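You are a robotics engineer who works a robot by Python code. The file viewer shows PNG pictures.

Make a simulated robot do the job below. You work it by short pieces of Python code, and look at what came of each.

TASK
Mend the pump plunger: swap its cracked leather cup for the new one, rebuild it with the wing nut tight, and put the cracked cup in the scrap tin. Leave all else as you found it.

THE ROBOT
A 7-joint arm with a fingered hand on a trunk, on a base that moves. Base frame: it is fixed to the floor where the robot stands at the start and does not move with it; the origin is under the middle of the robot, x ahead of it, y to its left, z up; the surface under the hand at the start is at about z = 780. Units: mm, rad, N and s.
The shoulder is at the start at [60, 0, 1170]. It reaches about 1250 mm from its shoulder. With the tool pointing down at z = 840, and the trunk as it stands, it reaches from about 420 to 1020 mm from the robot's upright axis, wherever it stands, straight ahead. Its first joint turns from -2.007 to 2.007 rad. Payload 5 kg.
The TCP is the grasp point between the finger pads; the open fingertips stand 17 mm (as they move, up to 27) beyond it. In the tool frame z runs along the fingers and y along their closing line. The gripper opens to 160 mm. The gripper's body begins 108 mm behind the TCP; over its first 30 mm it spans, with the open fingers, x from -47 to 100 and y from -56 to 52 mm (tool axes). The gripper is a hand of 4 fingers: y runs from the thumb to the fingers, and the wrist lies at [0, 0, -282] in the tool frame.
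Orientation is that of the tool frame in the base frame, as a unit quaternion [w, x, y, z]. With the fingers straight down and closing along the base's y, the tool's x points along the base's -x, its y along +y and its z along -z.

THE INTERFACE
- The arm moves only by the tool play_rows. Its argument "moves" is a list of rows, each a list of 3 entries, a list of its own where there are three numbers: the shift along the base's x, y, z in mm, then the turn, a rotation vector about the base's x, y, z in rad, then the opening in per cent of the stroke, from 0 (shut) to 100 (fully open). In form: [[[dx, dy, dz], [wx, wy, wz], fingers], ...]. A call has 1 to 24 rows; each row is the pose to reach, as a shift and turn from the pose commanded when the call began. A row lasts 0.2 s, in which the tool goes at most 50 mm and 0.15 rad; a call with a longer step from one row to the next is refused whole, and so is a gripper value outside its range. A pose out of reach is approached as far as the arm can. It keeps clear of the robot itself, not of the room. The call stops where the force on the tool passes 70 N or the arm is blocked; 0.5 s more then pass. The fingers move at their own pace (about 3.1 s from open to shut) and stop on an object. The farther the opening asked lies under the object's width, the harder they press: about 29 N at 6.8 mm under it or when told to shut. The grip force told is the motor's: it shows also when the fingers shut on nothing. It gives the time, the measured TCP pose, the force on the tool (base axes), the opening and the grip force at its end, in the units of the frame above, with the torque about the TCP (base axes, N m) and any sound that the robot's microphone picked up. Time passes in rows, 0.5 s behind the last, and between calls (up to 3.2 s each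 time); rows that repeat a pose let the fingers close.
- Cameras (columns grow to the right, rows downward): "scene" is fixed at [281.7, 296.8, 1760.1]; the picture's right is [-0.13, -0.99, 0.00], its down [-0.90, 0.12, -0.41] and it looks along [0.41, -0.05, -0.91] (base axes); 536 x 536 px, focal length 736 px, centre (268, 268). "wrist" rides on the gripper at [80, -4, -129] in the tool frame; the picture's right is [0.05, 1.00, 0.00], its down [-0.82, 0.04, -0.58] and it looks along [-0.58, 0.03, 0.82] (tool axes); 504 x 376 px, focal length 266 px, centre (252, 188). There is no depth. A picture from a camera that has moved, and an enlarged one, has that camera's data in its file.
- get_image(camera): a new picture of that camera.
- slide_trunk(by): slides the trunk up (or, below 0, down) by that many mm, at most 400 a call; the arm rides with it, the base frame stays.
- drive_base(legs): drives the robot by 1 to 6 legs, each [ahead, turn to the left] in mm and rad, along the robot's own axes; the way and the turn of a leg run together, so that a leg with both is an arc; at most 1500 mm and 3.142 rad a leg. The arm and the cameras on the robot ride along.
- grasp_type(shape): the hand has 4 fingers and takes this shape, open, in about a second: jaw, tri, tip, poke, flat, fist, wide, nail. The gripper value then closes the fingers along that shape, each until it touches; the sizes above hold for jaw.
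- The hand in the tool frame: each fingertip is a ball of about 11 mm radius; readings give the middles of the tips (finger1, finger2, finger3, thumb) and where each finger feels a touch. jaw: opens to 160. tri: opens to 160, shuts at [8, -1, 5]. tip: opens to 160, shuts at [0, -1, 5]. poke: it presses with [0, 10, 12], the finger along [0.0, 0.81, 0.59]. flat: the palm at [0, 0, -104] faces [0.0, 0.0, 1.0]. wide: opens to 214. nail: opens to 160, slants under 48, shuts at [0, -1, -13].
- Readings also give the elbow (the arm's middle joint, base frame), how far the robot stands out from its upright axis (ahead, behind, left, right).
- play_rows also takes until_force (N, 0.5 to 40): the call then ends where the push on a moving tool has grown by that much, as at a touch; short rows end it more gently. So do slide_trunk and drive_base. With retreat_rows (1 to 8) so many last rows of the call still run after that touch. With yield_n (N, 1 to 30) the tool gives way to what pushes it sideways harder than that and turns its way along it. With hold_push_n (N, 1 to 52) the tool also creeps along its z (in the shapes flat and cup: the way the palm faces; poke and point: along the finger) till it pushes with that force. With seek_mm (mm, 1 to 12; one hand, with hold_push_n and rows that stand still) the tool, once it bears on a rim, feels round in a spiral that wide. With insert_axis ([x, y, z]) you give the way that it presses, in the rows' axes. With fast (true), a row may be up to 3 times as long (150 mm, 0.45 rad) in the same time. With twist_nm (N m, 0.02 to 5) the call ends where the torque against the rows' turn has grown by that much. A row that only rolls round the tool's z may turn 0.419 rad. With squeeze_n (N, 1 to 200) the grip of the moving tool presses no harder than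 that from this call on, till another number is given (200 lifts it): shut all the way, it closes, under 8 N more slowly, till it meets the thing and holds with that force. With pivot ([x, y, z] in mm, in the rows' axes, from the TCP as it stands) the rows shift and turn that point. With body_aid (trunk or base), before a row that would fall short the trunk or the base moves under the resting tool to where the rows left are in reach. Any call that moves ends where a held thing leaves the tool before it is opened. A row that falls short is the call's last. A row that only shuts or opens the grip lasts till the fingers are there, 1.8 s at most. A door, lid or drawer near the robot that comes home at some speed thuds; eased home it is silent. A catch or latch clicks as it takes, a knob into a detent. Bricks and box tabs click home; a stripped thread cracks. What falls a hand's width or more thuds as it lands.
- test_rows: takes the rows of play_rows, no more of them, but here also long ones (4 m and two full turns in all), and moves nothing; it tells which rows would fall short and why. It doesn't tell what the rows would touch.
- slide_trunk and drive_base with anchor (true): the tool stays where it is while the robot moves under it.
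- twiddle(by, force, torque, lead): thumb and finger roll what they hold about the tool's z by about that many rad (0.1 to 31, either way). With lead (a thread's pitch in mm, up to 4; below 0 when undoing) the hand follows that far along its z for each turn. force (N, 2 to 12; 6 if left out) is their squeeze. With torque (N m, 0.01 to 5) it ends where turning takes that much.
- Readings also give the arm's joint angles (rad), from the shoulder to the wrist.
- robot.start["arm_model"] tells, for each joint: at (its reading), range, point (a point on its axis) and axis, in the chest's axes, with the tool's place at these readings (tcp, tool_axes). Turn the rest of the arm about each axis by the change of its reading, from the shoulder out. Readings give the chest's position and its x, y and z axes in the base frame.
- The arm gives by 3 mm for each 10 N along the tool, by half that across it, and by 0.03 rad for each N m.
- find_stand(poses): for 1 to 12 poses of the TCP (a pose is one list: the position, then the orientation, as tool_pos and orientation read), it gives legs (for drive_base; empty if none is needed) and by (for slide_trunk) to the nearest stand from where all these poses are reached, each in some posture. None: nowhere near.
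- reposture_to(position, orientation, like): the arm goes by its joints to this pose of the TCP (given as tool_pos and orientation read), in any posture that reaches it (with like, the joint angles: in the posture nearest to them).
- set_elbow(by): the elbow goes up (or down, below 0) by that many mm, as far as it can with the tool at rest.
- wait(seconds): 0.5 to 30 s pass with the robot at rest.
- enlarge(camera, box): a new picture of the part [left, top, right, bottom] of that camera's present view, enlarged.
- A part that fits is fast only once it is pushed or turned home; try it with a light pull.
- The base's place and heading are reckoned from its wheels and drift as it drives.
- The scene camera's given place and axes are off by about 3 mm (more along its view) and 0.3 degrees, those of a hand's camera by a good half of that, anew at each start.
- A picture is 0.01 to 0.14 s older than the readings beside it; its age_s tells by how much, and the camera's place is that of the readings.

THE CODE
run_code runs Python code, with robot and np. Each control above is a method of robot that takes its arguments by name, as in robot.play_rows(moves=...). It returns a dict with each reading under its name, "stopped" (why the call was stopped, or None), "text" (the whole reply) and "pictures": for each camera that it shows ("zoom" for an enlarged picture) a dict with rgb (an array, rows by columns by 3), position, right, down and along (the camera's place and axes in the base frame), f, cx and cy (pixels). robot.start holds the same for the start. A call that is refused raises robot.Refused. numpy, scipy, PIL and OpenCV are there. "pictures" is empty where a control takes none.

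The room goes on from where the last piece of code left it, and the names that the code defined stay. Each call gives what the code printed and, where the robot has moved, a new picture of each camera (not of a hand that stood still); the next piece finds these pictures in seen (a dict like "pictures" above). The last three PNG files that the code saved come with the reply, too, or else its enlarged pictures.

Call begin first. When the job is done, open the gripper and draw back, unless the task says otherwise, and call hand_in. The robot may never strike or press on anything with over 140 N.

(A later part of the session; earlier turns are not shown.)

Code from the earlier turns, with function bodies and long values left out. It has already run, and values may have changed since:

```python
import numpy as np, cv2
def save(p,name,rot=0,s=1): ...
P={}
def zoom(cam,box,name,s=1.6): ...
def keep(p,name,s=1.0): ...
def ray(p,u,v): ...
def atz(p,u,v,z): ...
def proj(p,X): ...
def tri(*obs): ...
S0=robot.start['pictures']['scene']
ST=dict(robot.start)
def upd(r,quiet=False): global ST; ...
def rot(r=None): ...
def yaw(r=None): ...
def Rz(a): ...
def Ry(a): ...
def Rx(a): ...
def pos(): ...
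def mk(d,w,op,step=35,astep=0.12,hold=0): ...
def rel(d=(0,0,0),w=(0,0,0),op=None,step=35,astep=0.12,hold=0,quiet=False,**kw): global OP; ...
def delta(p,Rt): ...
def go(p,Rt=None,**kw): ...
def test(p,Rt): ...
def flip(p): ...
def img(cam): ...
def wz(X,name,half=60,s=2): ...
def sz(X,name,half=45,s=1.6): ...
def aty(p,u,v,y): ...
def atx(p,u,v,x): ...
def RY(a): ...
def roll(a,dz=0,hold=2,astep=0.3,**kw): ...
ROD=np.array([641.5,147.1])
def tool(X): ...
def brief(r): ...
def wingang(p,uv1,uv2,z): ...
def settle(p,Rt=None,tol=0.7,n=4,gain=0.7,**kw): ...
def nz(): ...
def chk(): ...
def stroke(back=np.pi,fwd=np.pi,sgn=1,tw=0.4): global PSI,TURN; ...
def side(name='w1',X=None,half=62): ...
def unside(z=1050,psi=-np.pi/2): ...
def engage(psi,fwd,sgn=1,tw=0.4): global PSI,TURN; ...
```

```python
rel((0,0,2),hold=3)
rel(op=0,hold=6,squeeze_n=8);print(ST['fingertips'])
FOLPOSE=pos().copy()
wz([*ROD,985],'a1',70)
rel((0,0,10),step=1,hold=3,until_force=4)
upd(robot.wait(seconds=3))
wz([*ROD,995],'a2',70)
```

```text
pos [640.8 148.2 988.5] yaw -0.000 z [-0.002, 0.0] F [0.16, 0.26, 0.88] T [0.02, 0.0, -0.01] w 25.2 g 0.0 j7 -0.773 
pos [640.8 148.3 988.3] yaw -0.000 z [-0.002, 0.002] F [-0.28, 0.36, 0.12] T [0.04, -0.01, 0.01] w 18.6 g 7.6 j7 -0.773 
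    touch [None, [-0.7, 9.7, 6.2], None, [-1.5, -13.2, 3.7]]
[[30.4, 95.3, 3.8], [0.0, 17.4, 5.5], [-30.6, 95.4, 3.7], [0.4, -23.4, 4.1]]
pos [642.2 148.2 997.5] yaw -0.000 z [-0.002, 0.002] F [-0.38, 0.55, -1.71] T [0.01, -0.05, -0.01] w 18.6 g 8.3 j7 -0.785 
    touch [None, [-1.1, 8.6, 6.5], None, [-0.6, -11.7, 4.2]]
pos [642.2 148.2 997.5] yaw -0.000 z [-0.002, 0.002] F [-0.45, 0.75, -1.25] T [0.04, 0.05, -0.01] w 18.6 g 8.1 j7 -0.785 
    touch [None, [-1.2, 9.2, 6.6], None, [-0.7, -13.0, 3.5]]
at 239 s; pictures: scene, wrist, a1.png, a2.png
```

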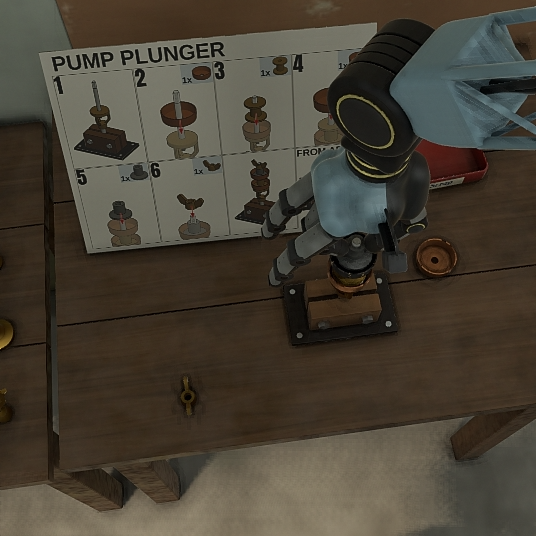

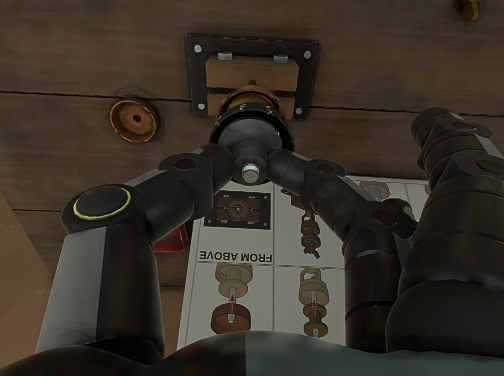

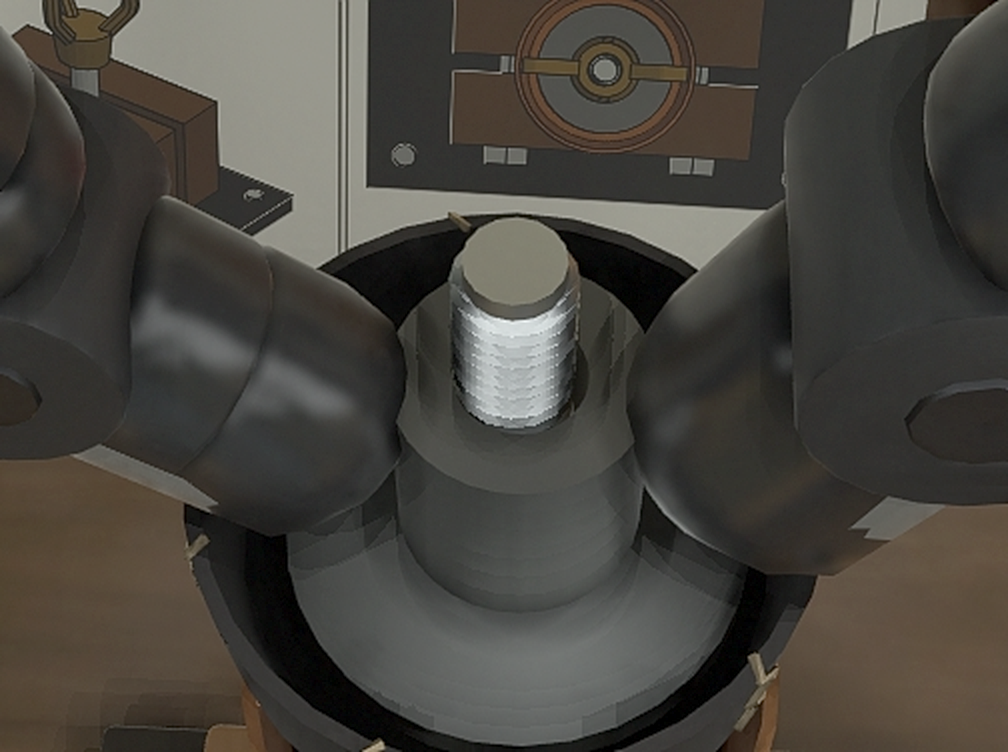

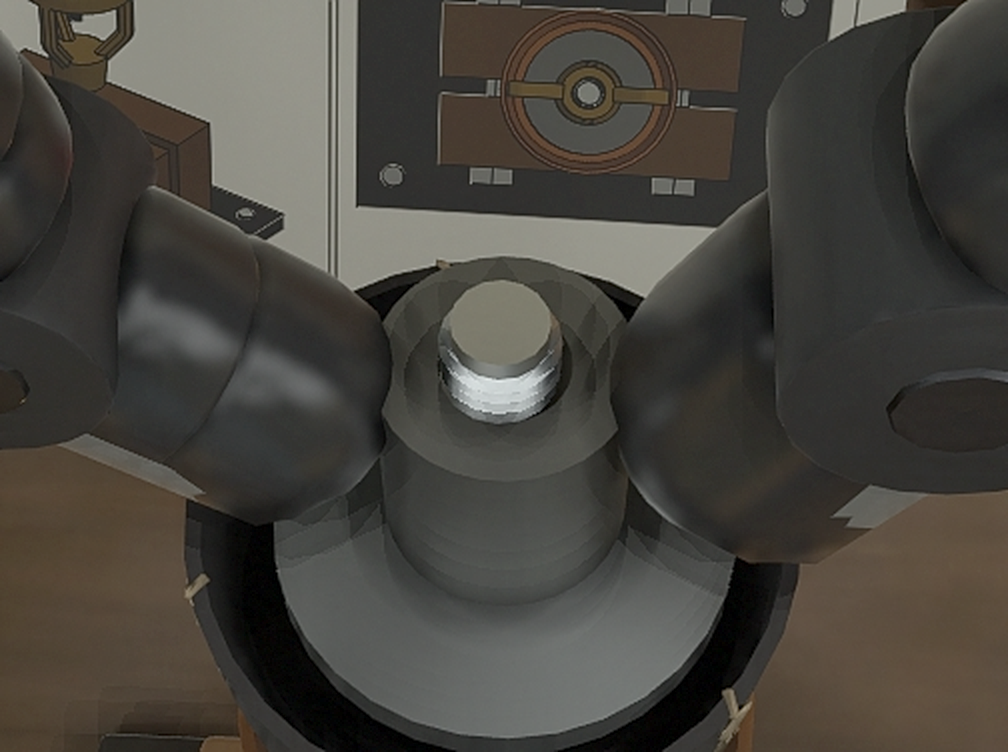

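```python
def hz(name,half=70,dz=-8):
    # fixed box in the hand camera
    box=[252-half,168-int(half*376/504),252+half,168+int(half*376/504)]
    return keep(flip(robot.enlarge(camera='wrist',box=box)['pictures']['zoom']),name,2)
hz('h0');P['fol_ref']=P['h0']
rel((0,0,26),step=2,hold=3,until_force=4);chk()
hz('h1')
if ST['grip_force']>4:
    rel((0,0,30),step=2,hold=3,until_force=4)
    hz('h2')
```

```text
pos [ 642.9  148.2 1025.1] yaw -0.000 z [-0.002, 0.002] F [0.38, -0.08, -1.42] T [-0.01, 0.0, -0.01] w 18.5 g 8.0 j7 -0.815 
    touch [None, [-2.4, 9.4, 7.1], None, [-1.4, -13.5, 3.5]]
pos [ 642.2  148.  1055.1] yaw -0.000 z [-0.002, 0.002] F [0.13, -0.02, -1.25] T [0.01, 0.01, -0.03] w 18.5 g 8.1 j7 -0.85 
    touch [None, [-1.1, 9.0, 6.2], None, [-1.0, -12.9, 4.2]]
at 246 s; pictures: scene, wrist, h0.png, h1.png, h2.png
```

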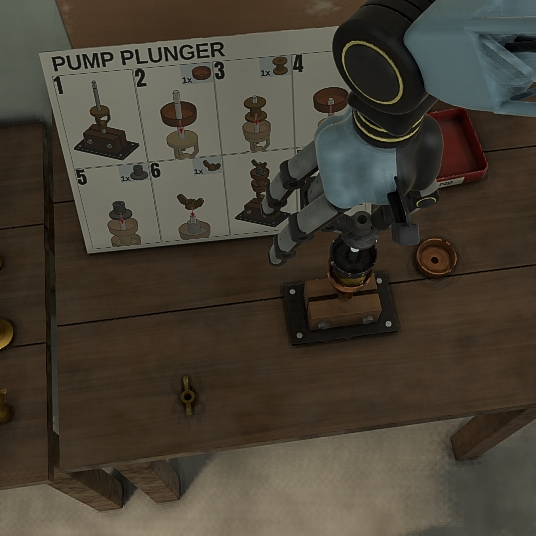

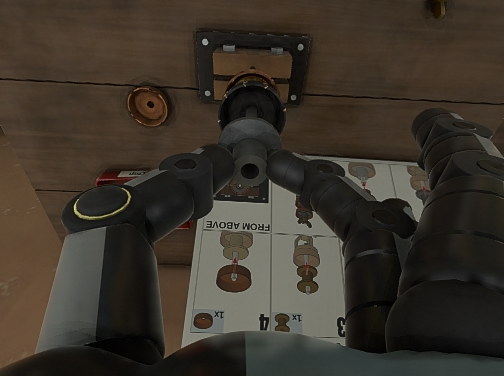

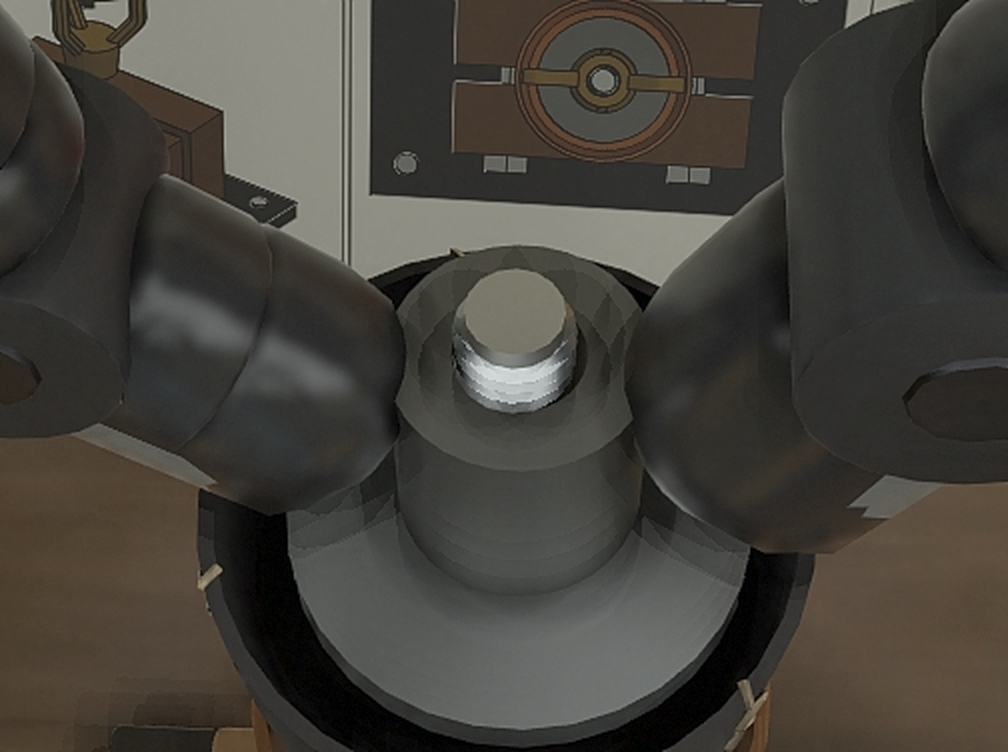

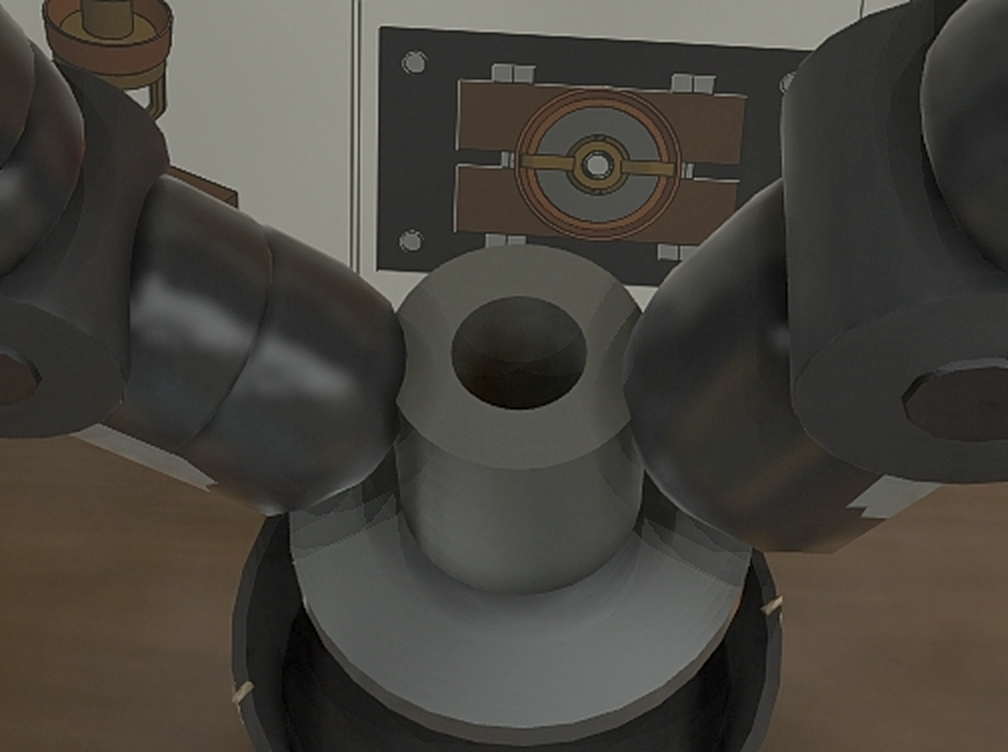

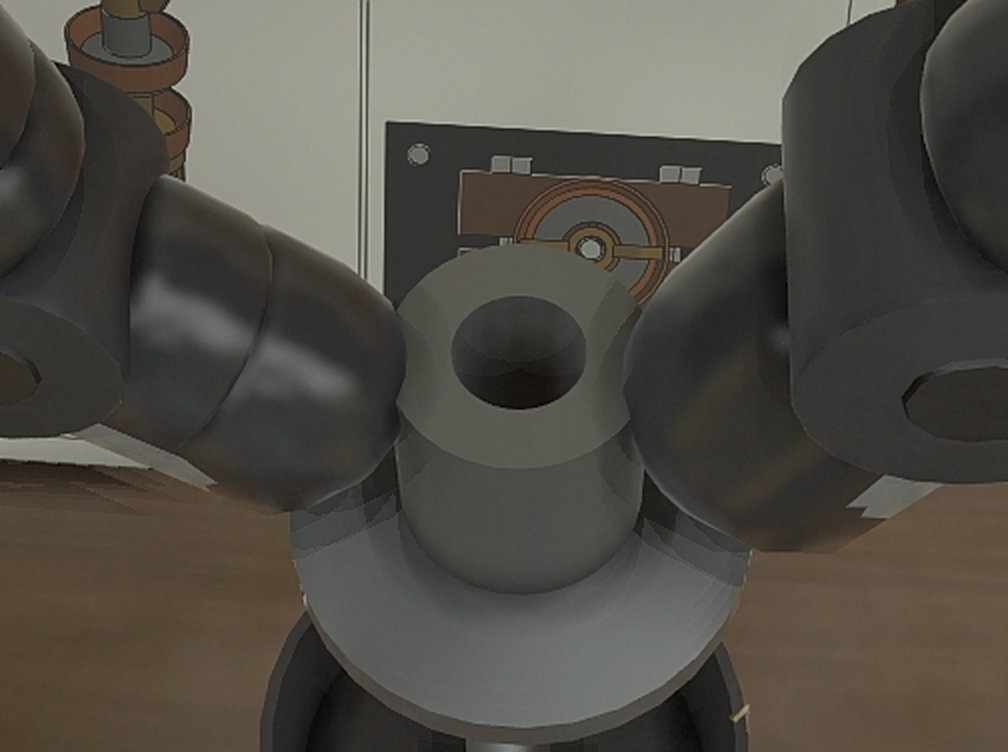

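```python
P['fol_held']=P['h2']
go([622,370,1055],None,step=12,hold=1);chk()
go([622,370,840],None,step=12,hold=2);chk()
hz('h1')
rel((0,0,-12),step=3,hold=1,until_force=3);chk()
rel((0,0,-18),step=0.9,hold=2,until_force=2)
hz('h2')
```

```text
pos [ 622.   368.8 1054.7] yaw -0.000 z [-0.002, 0.0] F [0.4, -0.4, -1.2] T [0.02, -0.02, -0.01] w 19.1 g 7.6 j7 -0.529 
    touch [None, [-1.1, 9.5, 5.6], None, [-0.8, -11.8, 3.8]]
pos [622.1 370.5 840.5] yaw -0.000 z [-0.002, 0.0] F [0.48, -0.03, -1.61] T [0.03, 0.01, 0.01] w 19.4 g 8.2 j7 -0.368 
    touch [None, [-1.2, 11.0, 5.8], None, [-0.6, -12.7, 4.3]]
pos [621.6 370.4 828. ] yaw -0.000 z [-0.002, 0.002] F [0.5, -0.1, -1.5] T [0.02, 0.0, 0.0] w 19.4 g 8.3 j7 -0.36 
    touch [None, [-0.8, 9.8, 6.3], None, [-0.4, -12.2, 4.6]]
pos [621.2 370.1 814.6] yaw -0.000 z [-0.002, 0.002] F [0.4, 0.0, -0.6] T [0.02, -0.02, 0.02] w 17.8 g 8.8 j7 -0.353 STOP:stopped in row 19: the force on the tool changed by as much as was asked; the commanded pose now lies on the row's line, as far along as the tool got
    touch [None, [-0.1, 8.9, 6.4], None, [-0.6, -12.5, 4.5]]
    stopped in row 19 the force on the tool changed by as much as was asked; the commanded pose now lies on the row's line, as far along as the tool got
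at 260 s; pictures: scene, wrist, h1.png, h2.png
```

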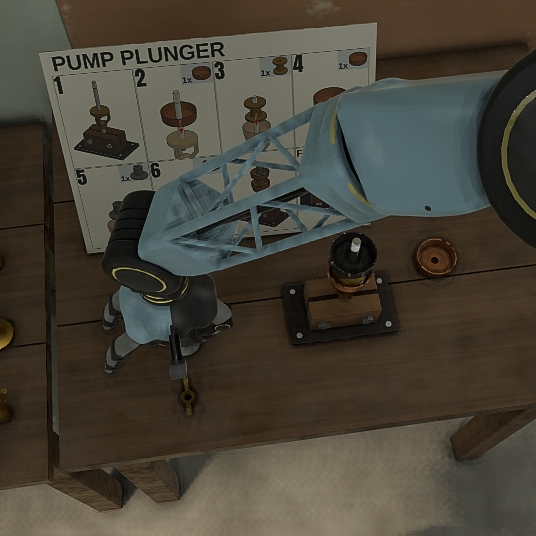

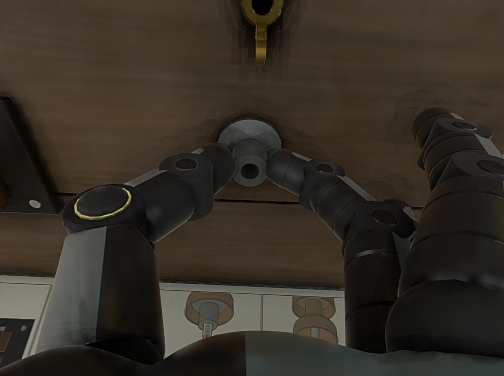

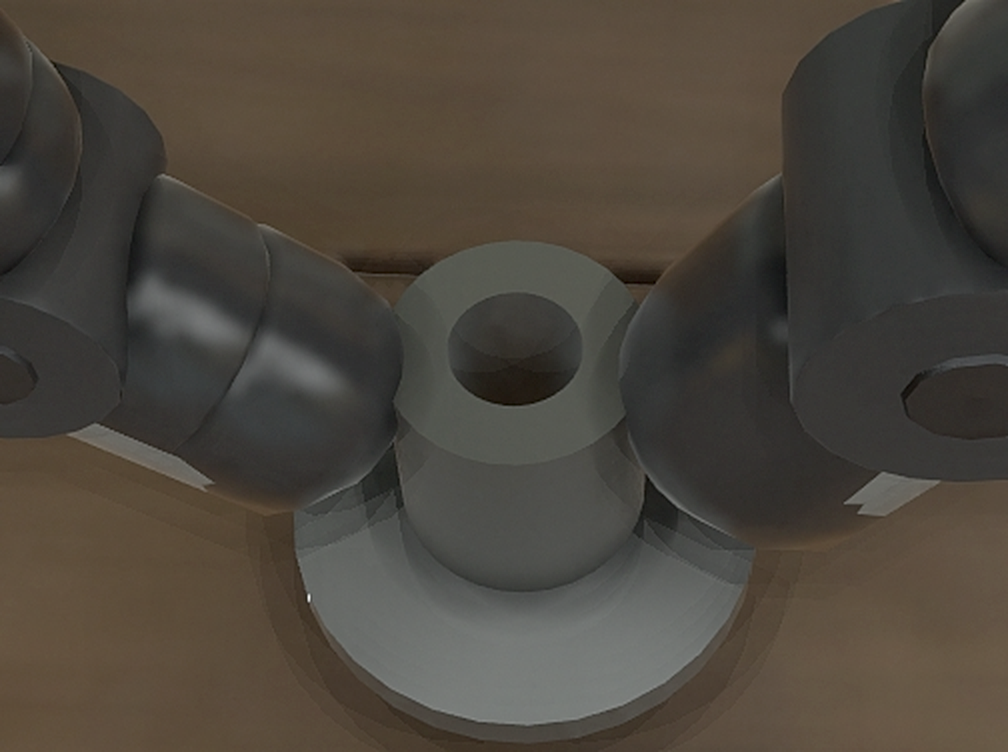

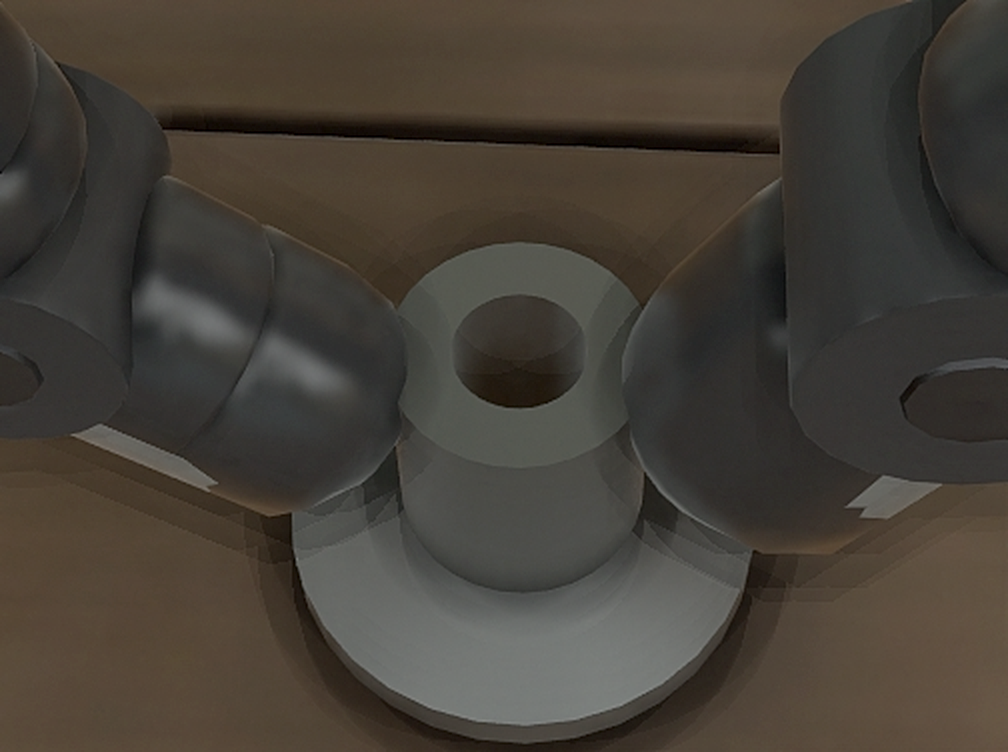

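```python
FOL=pos().copy()
rel((0,0,-0.5),hold=1)
rel(op=20,hold=4);hz('h0');P['fol_table']=P['h0']
rel((0,0,40),step=10,hold=1)
go([622,370,1050],RY(0),op=44,hold=1)
go([*ROD,1045],RY(0),hold=2)
settle([*ROD,1020],RY(0))
wz([*ROD,970],'a1',70)
rel((0,0,-50),step=5,hold=2,until_force=3)
settle([641.7,147.5,970.5],RY(0))
hz('h1',100)
```

```text
pos [621.2 370.4 814.6] yaw -0.000 z [-0.002, 0.002] F [-1.0, 0.7, -1.2] T [0.01, 0.0, 0.03] w 17.8 g 8.0 j7 -0.353 
    touch [None, [-1.6, 9.2, 7.2], None, [-1.4, -12.4, 3.6]]
pos [621.2 370.4 815. ] yaw -0.000 z [-0.002, 0.002] F [-0.03, 0.1, -0.5] T [-0.01, 0.03, 0.03] w 32.8 g 0.1 j7 -0.353 
pos [622.9 368.8 856. ] yaw 0.002 z [-0.0, 0.002] F [0.1, -1.1, 0.2] T [-0.01, 0.01, -0.03] w 32.8 g 0.1 j7 -0.384 
pos [ 621.1  370.8 1047.7] yaw 0.004 z [0.002, -0.006] F [1.4, 0.3, -0.4] T [0.03, -0.01, 0.0] w 70.0 g 0.0 j7 -0.517 
pos [ 641.1  148.  1046.8] yaw -0.002 z [-0.004, 0.002] F [0.0, -0.75, 0.07] T [-0.06, -0.02, -0.01] w 70.1 g 0.0 j7 -0.85 
pos [ 639.8  146.6 1019.5] yaw -0.000 z [-0.002, 0.0] F [-0.09, -0.23, 0.43] T [0.0, -0.02, -0.04] w 70.1 g 0.1 j7 -0.819 
pos [640.7 148.4 970.1] yaw -0.000 z [-0.002, 0.0] F [0.27, 0.3, -0.41] T [0.01, -0.02, 0.01] w 70.1 g 0.0 j7 -0.768 
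pos [641.4 147.2 971.1] yaw -0.000 z [-0.002, 0.0] F [-0.31, 0.01, -0.03] T [0.05, 0.02, 0.01] w 70.1 g 0.2 j7 -0.77
at 275 s; pictures: scene, wrist, h0.png, a1.png, h1.png
```

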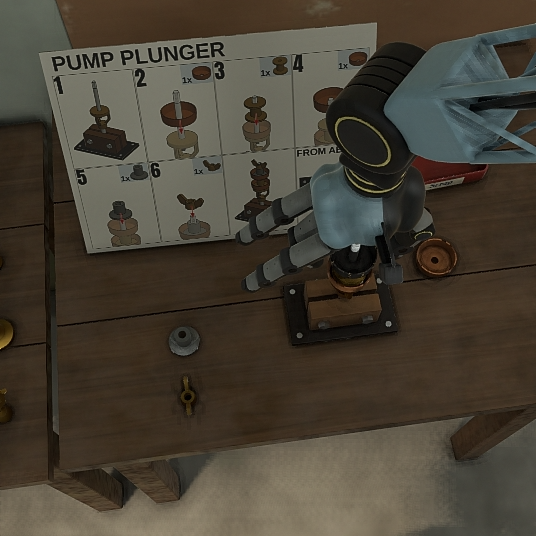

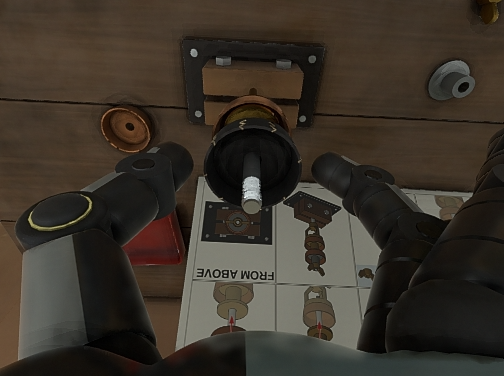

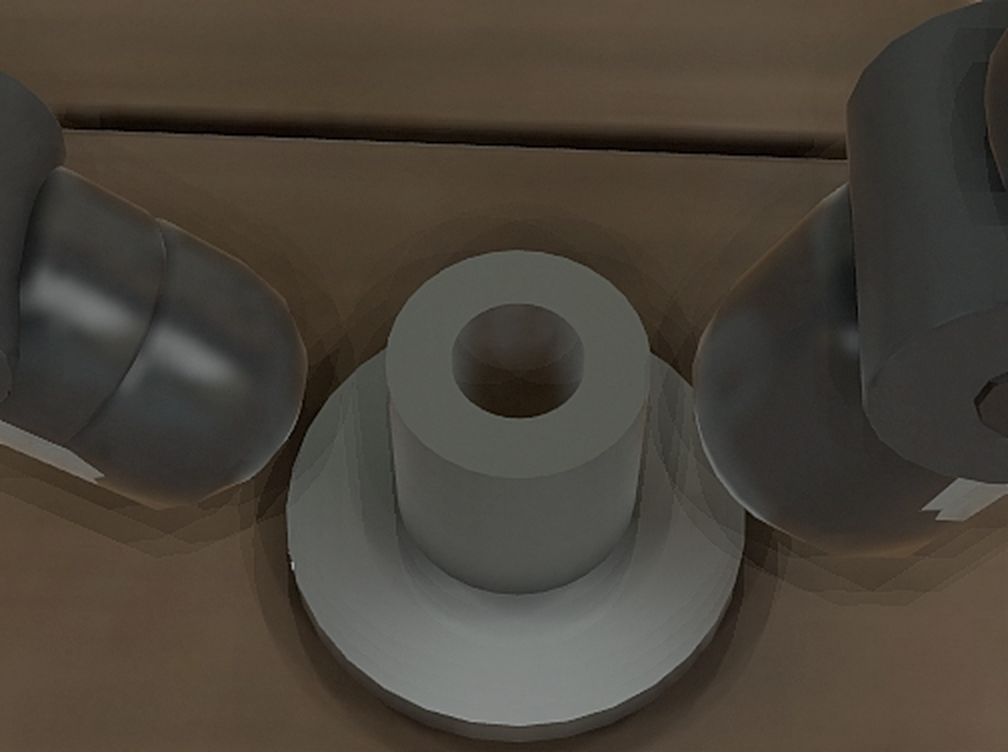

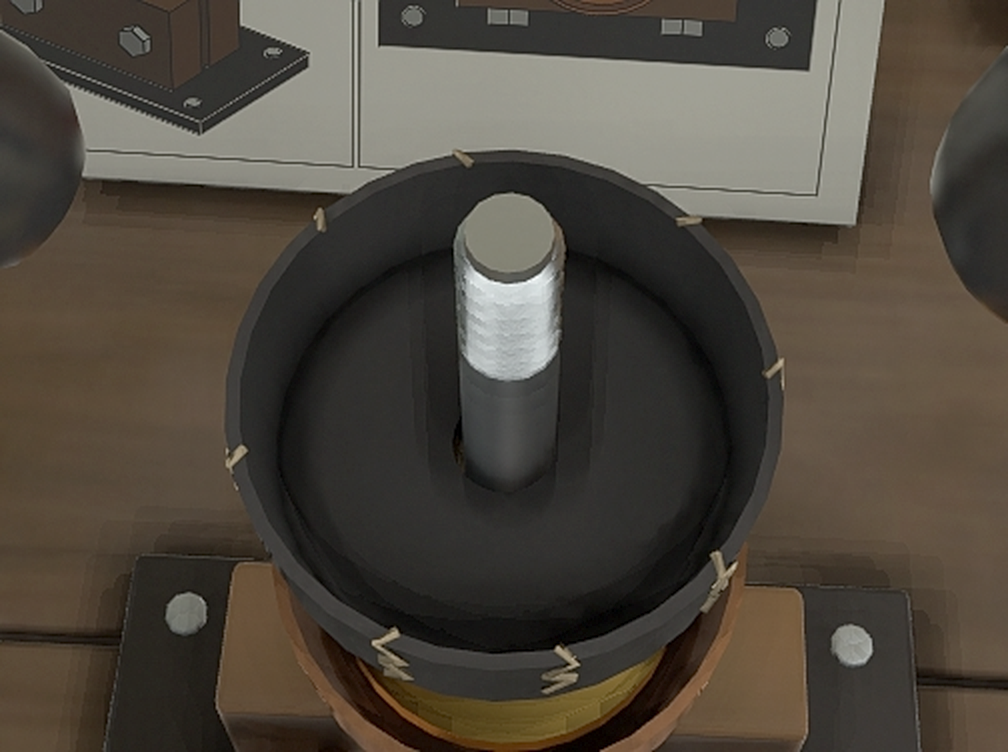

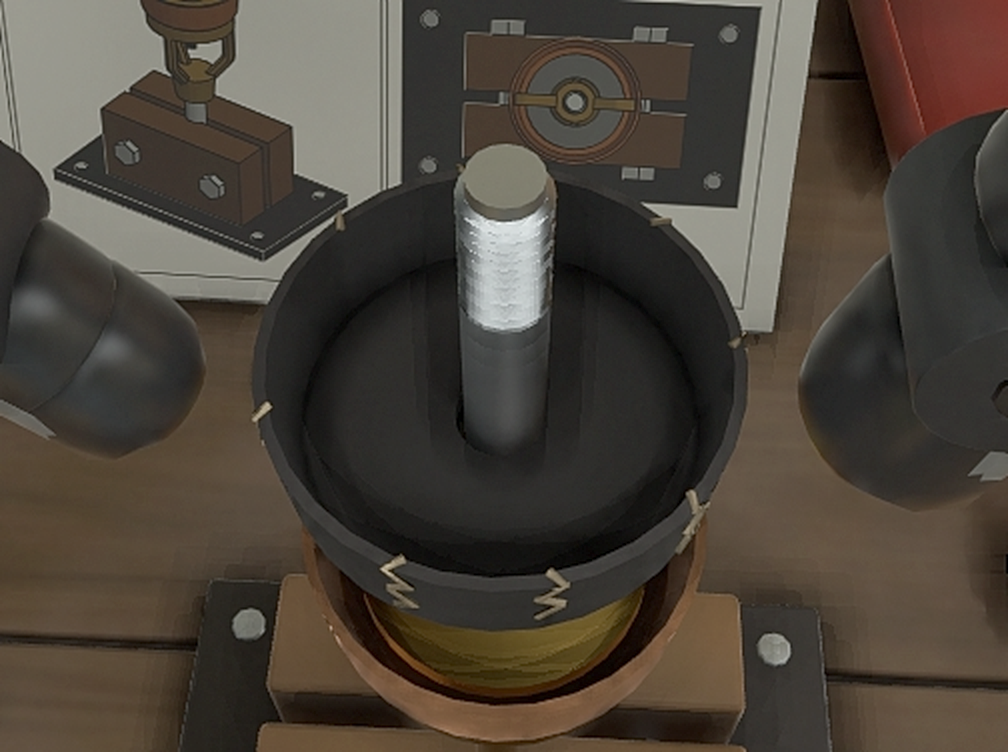

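```python
rel((0,0,-1),hold=1)
rel(op=0,hold=6,squeeze_n=6);print(ST['fingertips'])
CUPPOSE=pos().copy();hz('h0',100);P['cup_ref']=P['h0']
rel((0,0,20),step=2,hold=2,until_force=4);chk()
rel((0,0,24),step=2,hold=2,until_force=4);chk()
hz('h1',100);P['cup_ref44']=P['h1']
rel((0,0,10),step=1,hold=2,until_force=4);chk()
hz('h2',100);P['cup_ref54']=P['h2']
```

```text
pos [641.6 147.2 969.7] yaw -0.000 z [-0.002, 0.0] F [-0.4, -0.2, 0.8] T [-0.02, 0.02, -0.01] w 70.1 g 0.1 j7 -0.768 
pos [641.6 147.1 969.8] yaw -0.000 z [-0.002, 0.0] F [0.07, -0.24, 0.01] T [-0.03, -0.05, 0.0] w 51.6 g 5.5 j7 -0.768 
    touch [None, [-0.1, 29.0, 4.6], None, [-1.3, -27.7, 2.9]]
[[30.3, 98.7, 3.2], [0.0, 35.8, 6.1], [-30.6, 95.8, 3.7], [0.2, -37.8, 4.2]]
pos [640.6 147.4 989.5] yaw -0.000 z [-0.002, 0.0] F [0.51, -1.54, -0.6] T [-0.06, -0.01, 0.0] w 50.8 g 5.8 j7 -0.789 
    touch [None, [0.1, 27.5, 4.4], None, [-1.0, -29.5, 2.4]]
pos [ 640.6  147.1 1013.7] yaw -0.000 z [-0.002, 0.0] F [-0.04, -0.35, -0.38] T [-0.01, 0.02, 0.0] w 50.8 g 5.8 j7 -0.819 
    touch [None, [0.2, 27.8, 4.9], None, [-1.1, -28.0, 3.1]]
pos [ 641.4  147.4 1023.9] yaw -0.000 z [-0.002, 0.0] F [0.23, -0.29, 0.07] T [0.01, 0.0, -0.02] w 50.8 g 6.7 j7 -0.82 
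    touch [None, [0.3, 27.8, 5.3], None, [-0.8, -28.3, 2.8]]
at 286 s; pictures: scene, wrist, h0.png, h1.png, h2.png
```

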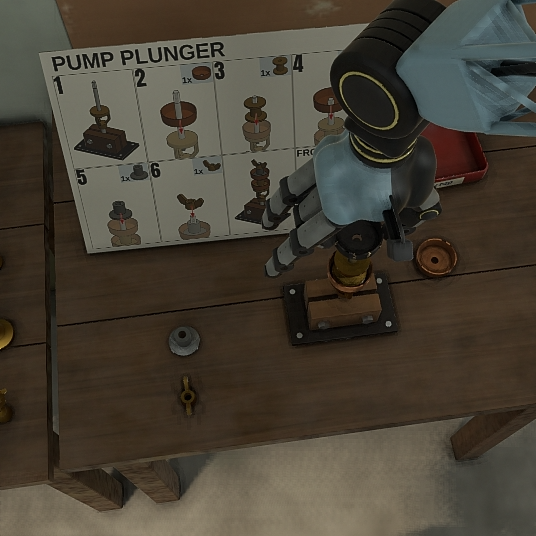

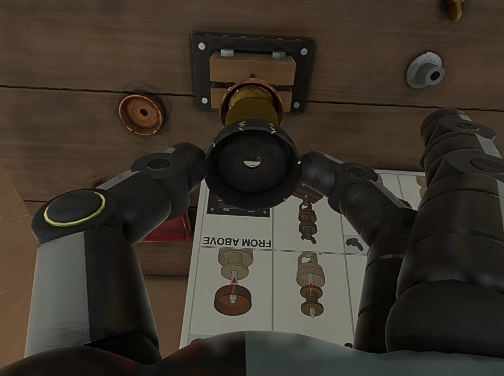

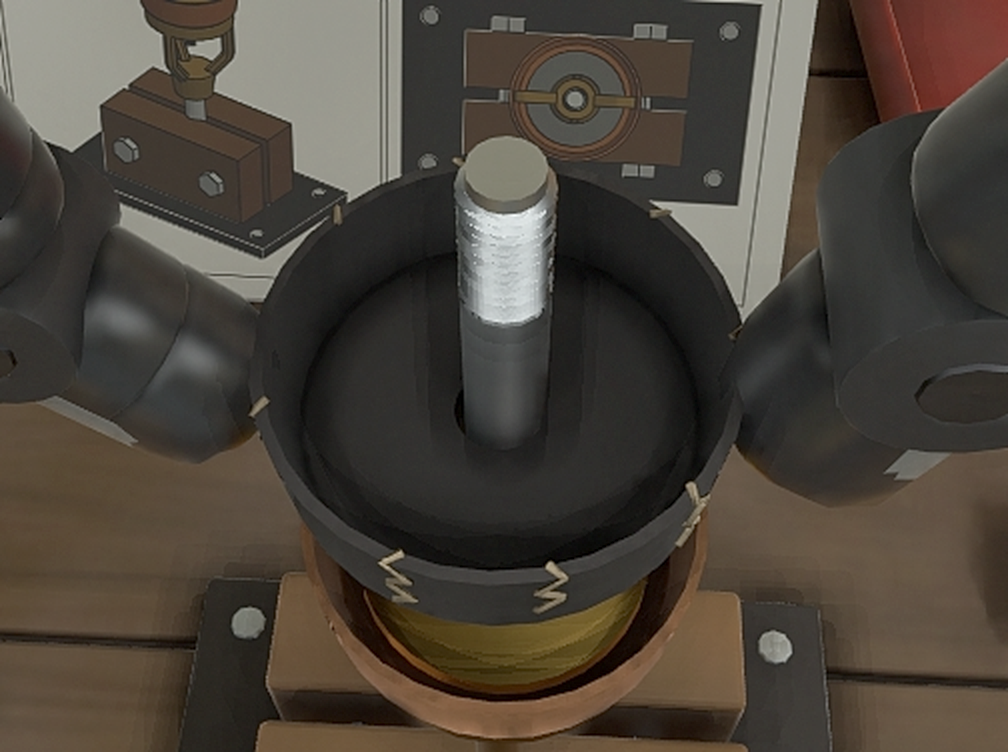

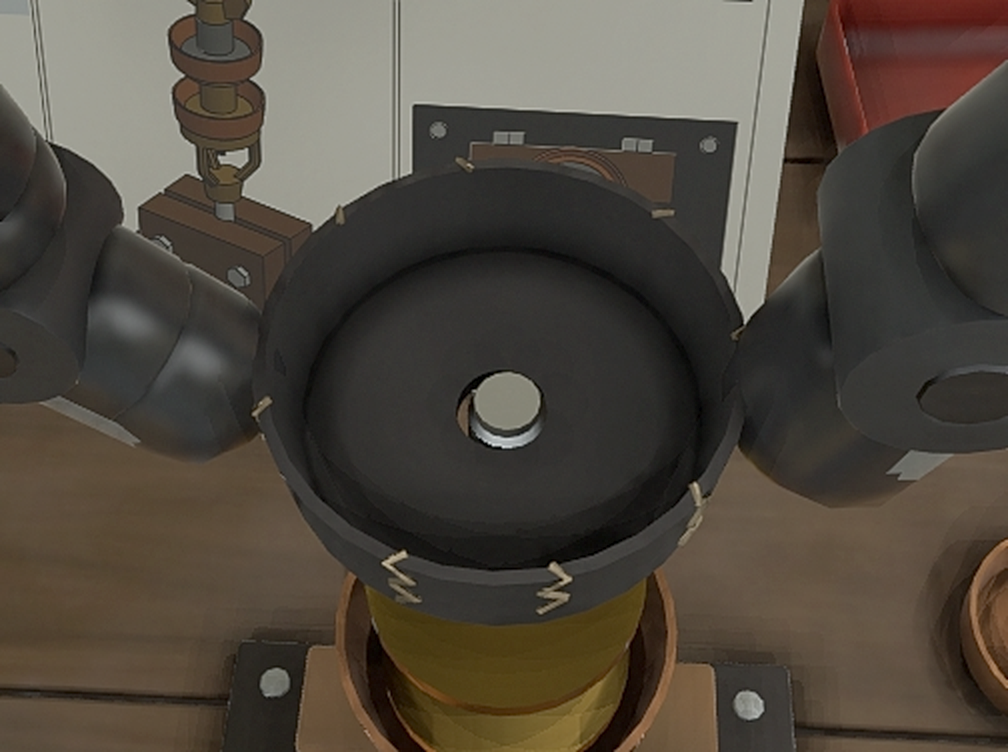

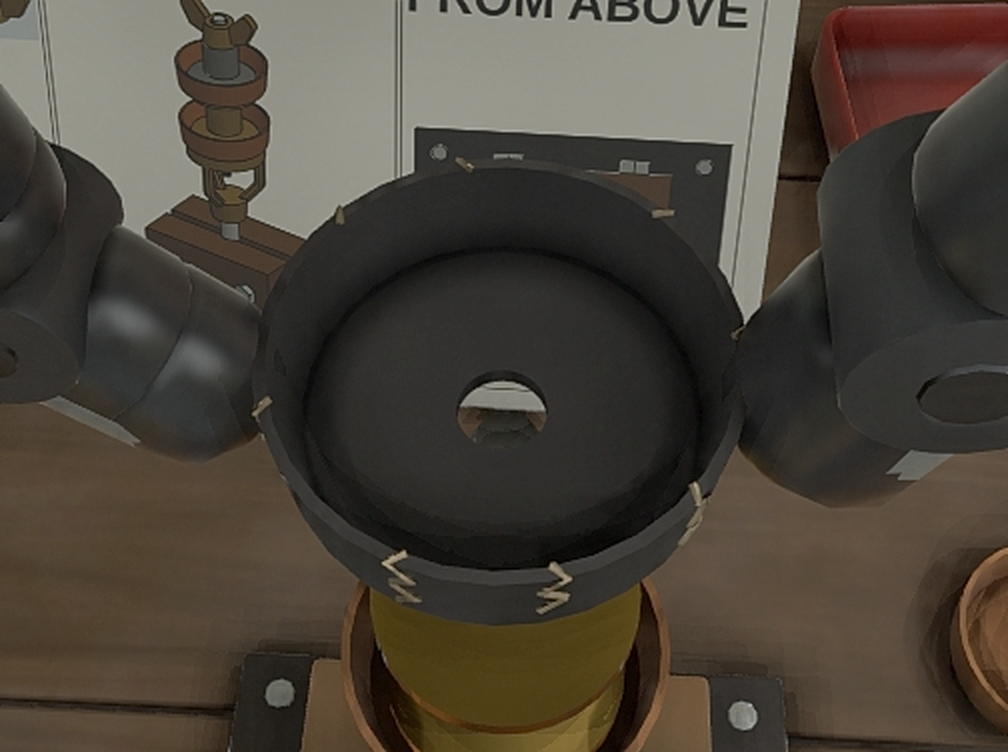

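```python
rel((0,0,36),step=8,hold=1)
go([720,-40,1060],RY(-np.pi/2),step=15,astep=0.08,hold=1,quiet=True);chk()
roll(-np.pi/2,astep=0.12,quiet=True);chk()
go([850,-50,960],RY(-np.pi),step=12,hold=3);chk()
keep(flip(img('wrist')),'w4',2)
zoom('scene',[366,90,506,230],'s1')
```

```text
pos [ 640.5  147.9 1060.2] yaw -0.000 z [-0.002, 0.0] F [-0.6, 0.2, -0.7] T [-0.03, 0.01, -0.01] w 50.8 g 5.7 j7 -0.862 
    touch [None, [0.3, 28.0, 4.6], None, [-1.2, -27.6, 2.9]]
pos [852.  -48.7 958.2] yaw 3.142 z [0.004, -0.002] F [0.11, -0.4, -0.21] T [-0.01, 0.04, -0.01] w 50.8 g 6.0 j7 1.569 
    touch [None, [-0.1, 27.9, 4.9], None, [-1.0, -28.3, 3.6]]
at 299 s; pictures: scene, wrist, w4.png, s1.png
```

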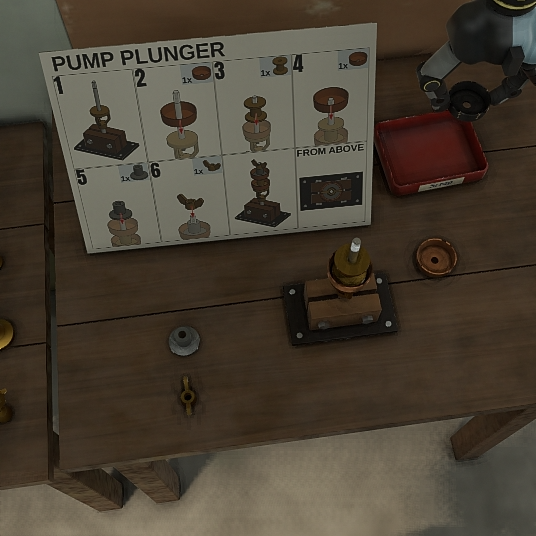

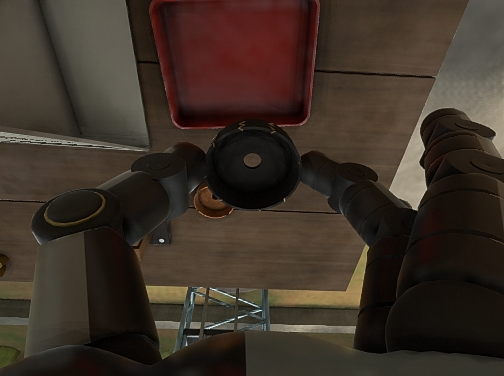

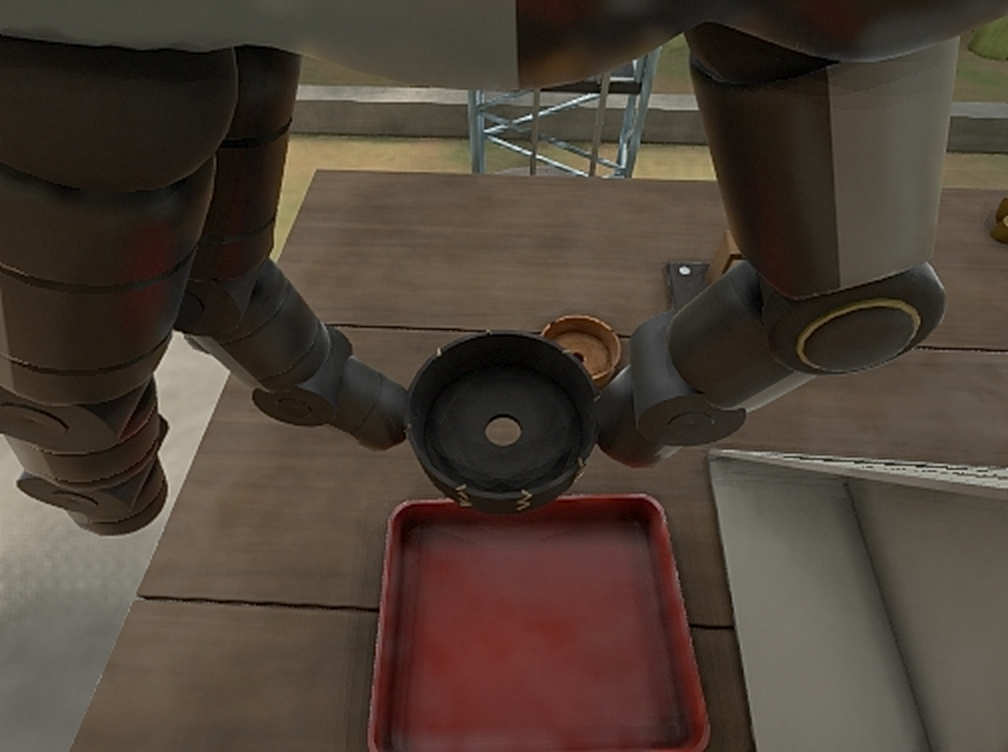

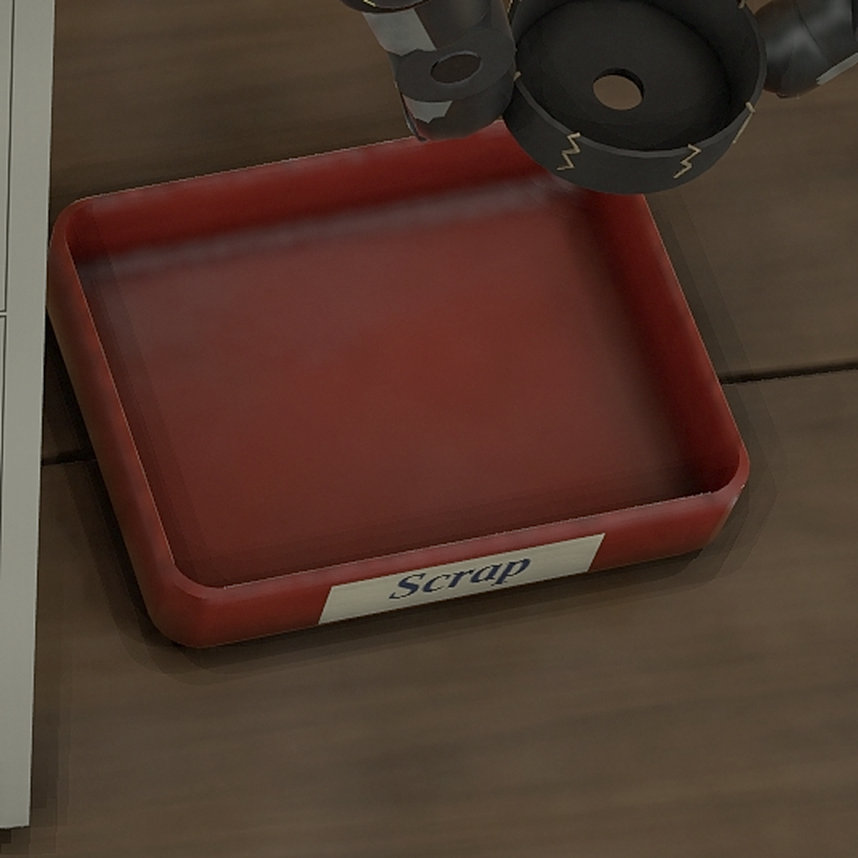

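```python
s1,w4=P['s1'],P['w4']
A=tri((s1,192,582),(w4,658,501));B=tri((s1,738,483),(w4,396,507));print(A,B)
zr=812
for uv in [(180,590),(755,487),(58,203),(612,103)]: print(atz(s1,*uv,zr))
print(atz(w4,668,495,zr),atz(w4,389,501,zr),atz(w4,709,745,zr),atz(w4,369,745,zr))
print('board',atz(w4,711,452,783),atz(w4,750,750,783), tri((S0,373,130),(w4,1000,480)))
print(ST['fingertips'])
```

```text
(array([814.5,  32.2, 808.5]), [0.9, 0.9]) (array([ 825.2, -109.6,  806.2]), [1.1, 1.1])
[810.27  35.74 812.  ]
[ 820.31 -109.84  812.  ]
[925.09  43.52 812.  ]
[ 936.66 -102.65  812.  ]
[812.66  37.86 812.  ] [ 823.89 -113.73  812.  ] [924.86  41.36 812.  ] [ 932.4  -103.06  812.  ]
board [769.81  77.36 783.  ] [925.16  69.25 783.  ] (array([846. ,  90.3, 933.4]), [15.4, 15.4])
[[30.3, 98.7, 3.2], [0.0, 35.8, 6.1], [-29.8, 94.8, 4.3], [0.2, -39.5, 4.0]]
at 299 s; pictures: none, as the robot has not moved
```

```python
go([874,-42,900],RY(-np.pi+0.06),step=8,hold=1,until_force=3);chk()
go([874,-42,830],None,step=5,hold=2,until_force=2.5);chk()
keep(flip(img('wrist')),'w4',2)
rel((0,0,-30),step=1.5,hold=2,until_force=2)
zoom('scene',[356,70,516,230],'s1')
```

```text
pos [874.  -42.9 901.7] yaw -3.088 z [-0.004, 0.002] F [-0.5, 0.0, 1.1] T [0.01, -0.02, 0.01] w 50.8 g 6.1 j7 1.539 
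    touch [None, [0.6, 28.3, 5.0], None, [-1.0, -27.5, 2.7]]
pos [873.  -42.3 827.9] yaw -3.088 z [-0.004, 0.002] F [0.31, -0.21, -0.14] T [-0.02, 0.0, 0.02] w 50.8 g 5.9 j7 1.538 
    touch [None, [0.1, 28.0, 4.6], None, [-0.7, -28.0, 3.1]]
pos [872.7 -41.6 804.9] yaw -3.088 z [-0.004, 0.002] F [-0.5, -0.6, -0.9] T [-0.04, -0.03, -0.02] w 50.8 g 6.1 j7 1.536 STOP:stopped in row 20: the force on the tool changed by as much as was asked; the commanded pose now lies on the row's line, as far along as the tool got
    touch [None, [-0.3, 26.7, 5.2], None, [-1.2, -27.8, 3.4]]
    stopped in row 20 the force on the tool changed by as much as was asked; the commanded pose now lies on the row's line, as far along as the tool got
at 310 s; pictures: scene, wrist, w4.png, s1.png
```

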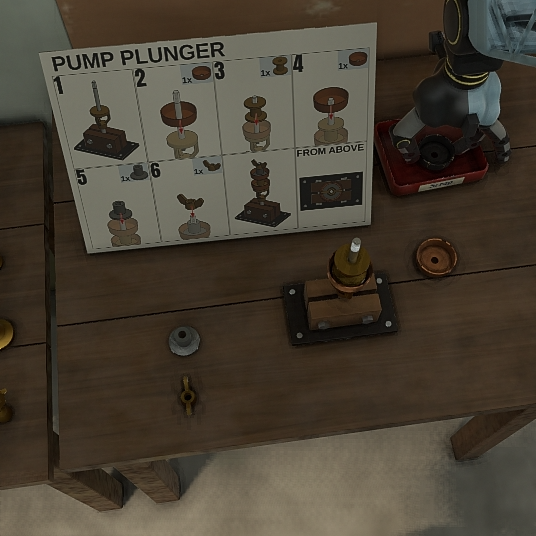

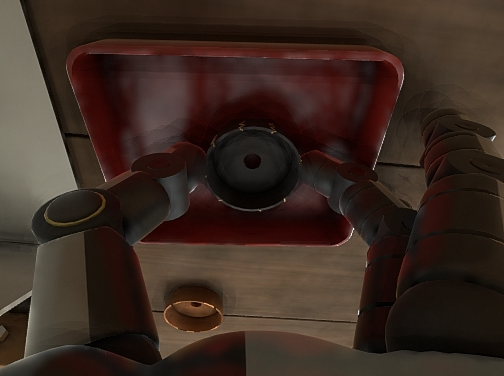

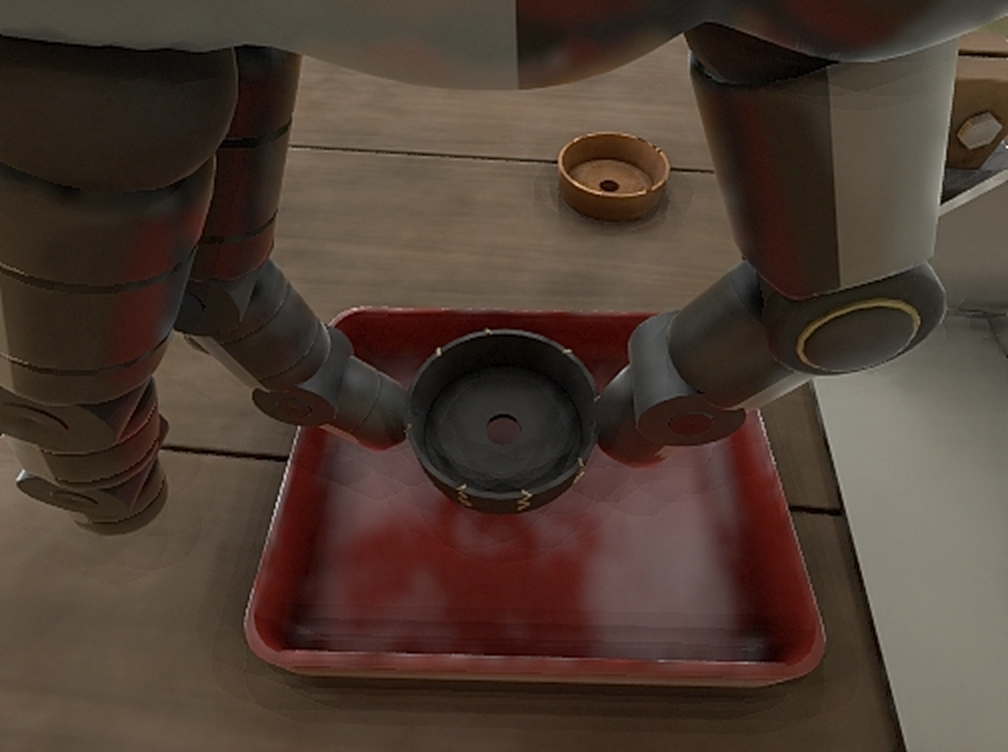

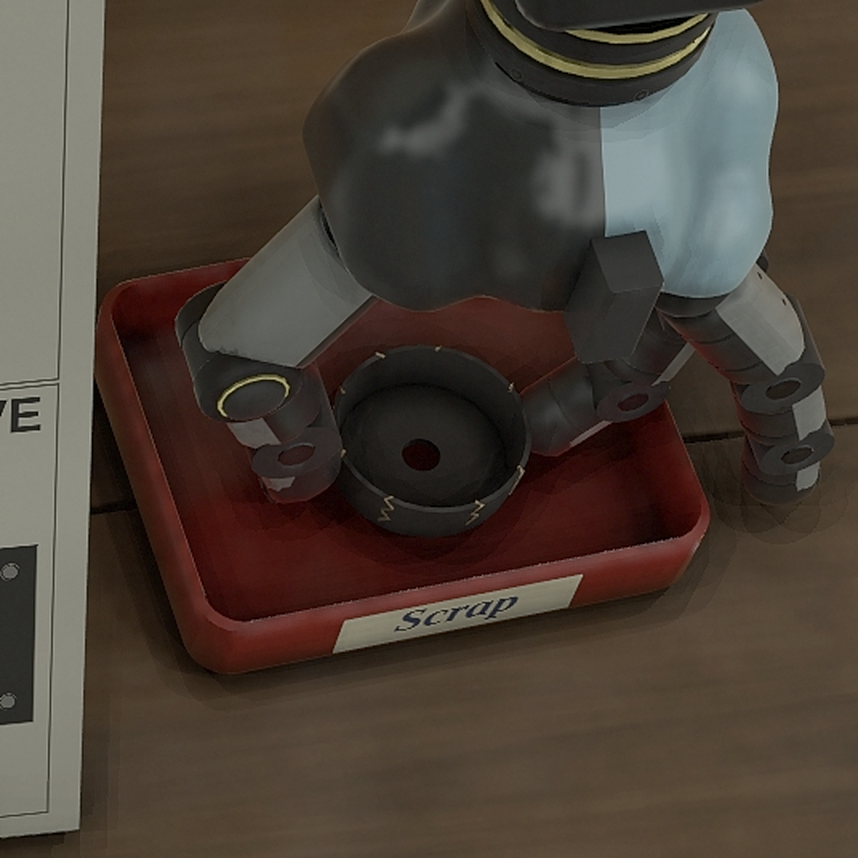

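```python
rel((0,3,1.5),hold=1)
rel(op=39,hold=4)
rel((0,0,50),step=5,hold=1,until_force=4);chk()
rel((0,-10,100),step=20,hold=1,quiet=True)
go([720,-40,1040],RY(-np.pi+0.06),step=25,hold=1,quiet=True)
zoom('scene',[356,70,516,230],'s1')
roll(np.pi/2-0.06,quiet=True)
go([698,-4,900],RY(-np.pi/2),op=44,step=15,hold=2,until_force=5)
wz([698,-4,790],'a1',60)
```

```text
pos [871.9 -39.8 805.4] yaw -3.088 z [-0.002, 0.002] F [-0.7, -0.6, 0.2] T [-0.02, -0.01, -0.04] w 50.8 g 5.8 j7 1.538 
    touch [None, [0.0, 27.7, 5.3], None, [-0.2, -28.1, 3.3]]
pos [871.9 -40.  805.2] yaw -3.088 z [-0.004, 0.002] F [0.08, 0.21, -0.06] T [0.01, -0.04, 0.02] w 61.7 g 0.0 j7 1.538 
pos [871.5 -39.3 856. ] yaw -3.088 z [-0.002, 0.002] F [0.2, -0.1, 0.2] T [-0.01, 0.01, 0.02] w 61.6 g 0.1 j7 1.532 
pos [698.6  -3.7 899.2] yaw -1.579 z [0.0, 0.003] F [0.09, 0.3, -0.45] T [0.0, -0.02, 0.02] w 69.3 g 0.0 j7 0.347
at 327 s; pictures: scene, wrist, s1.png, a1.png
```

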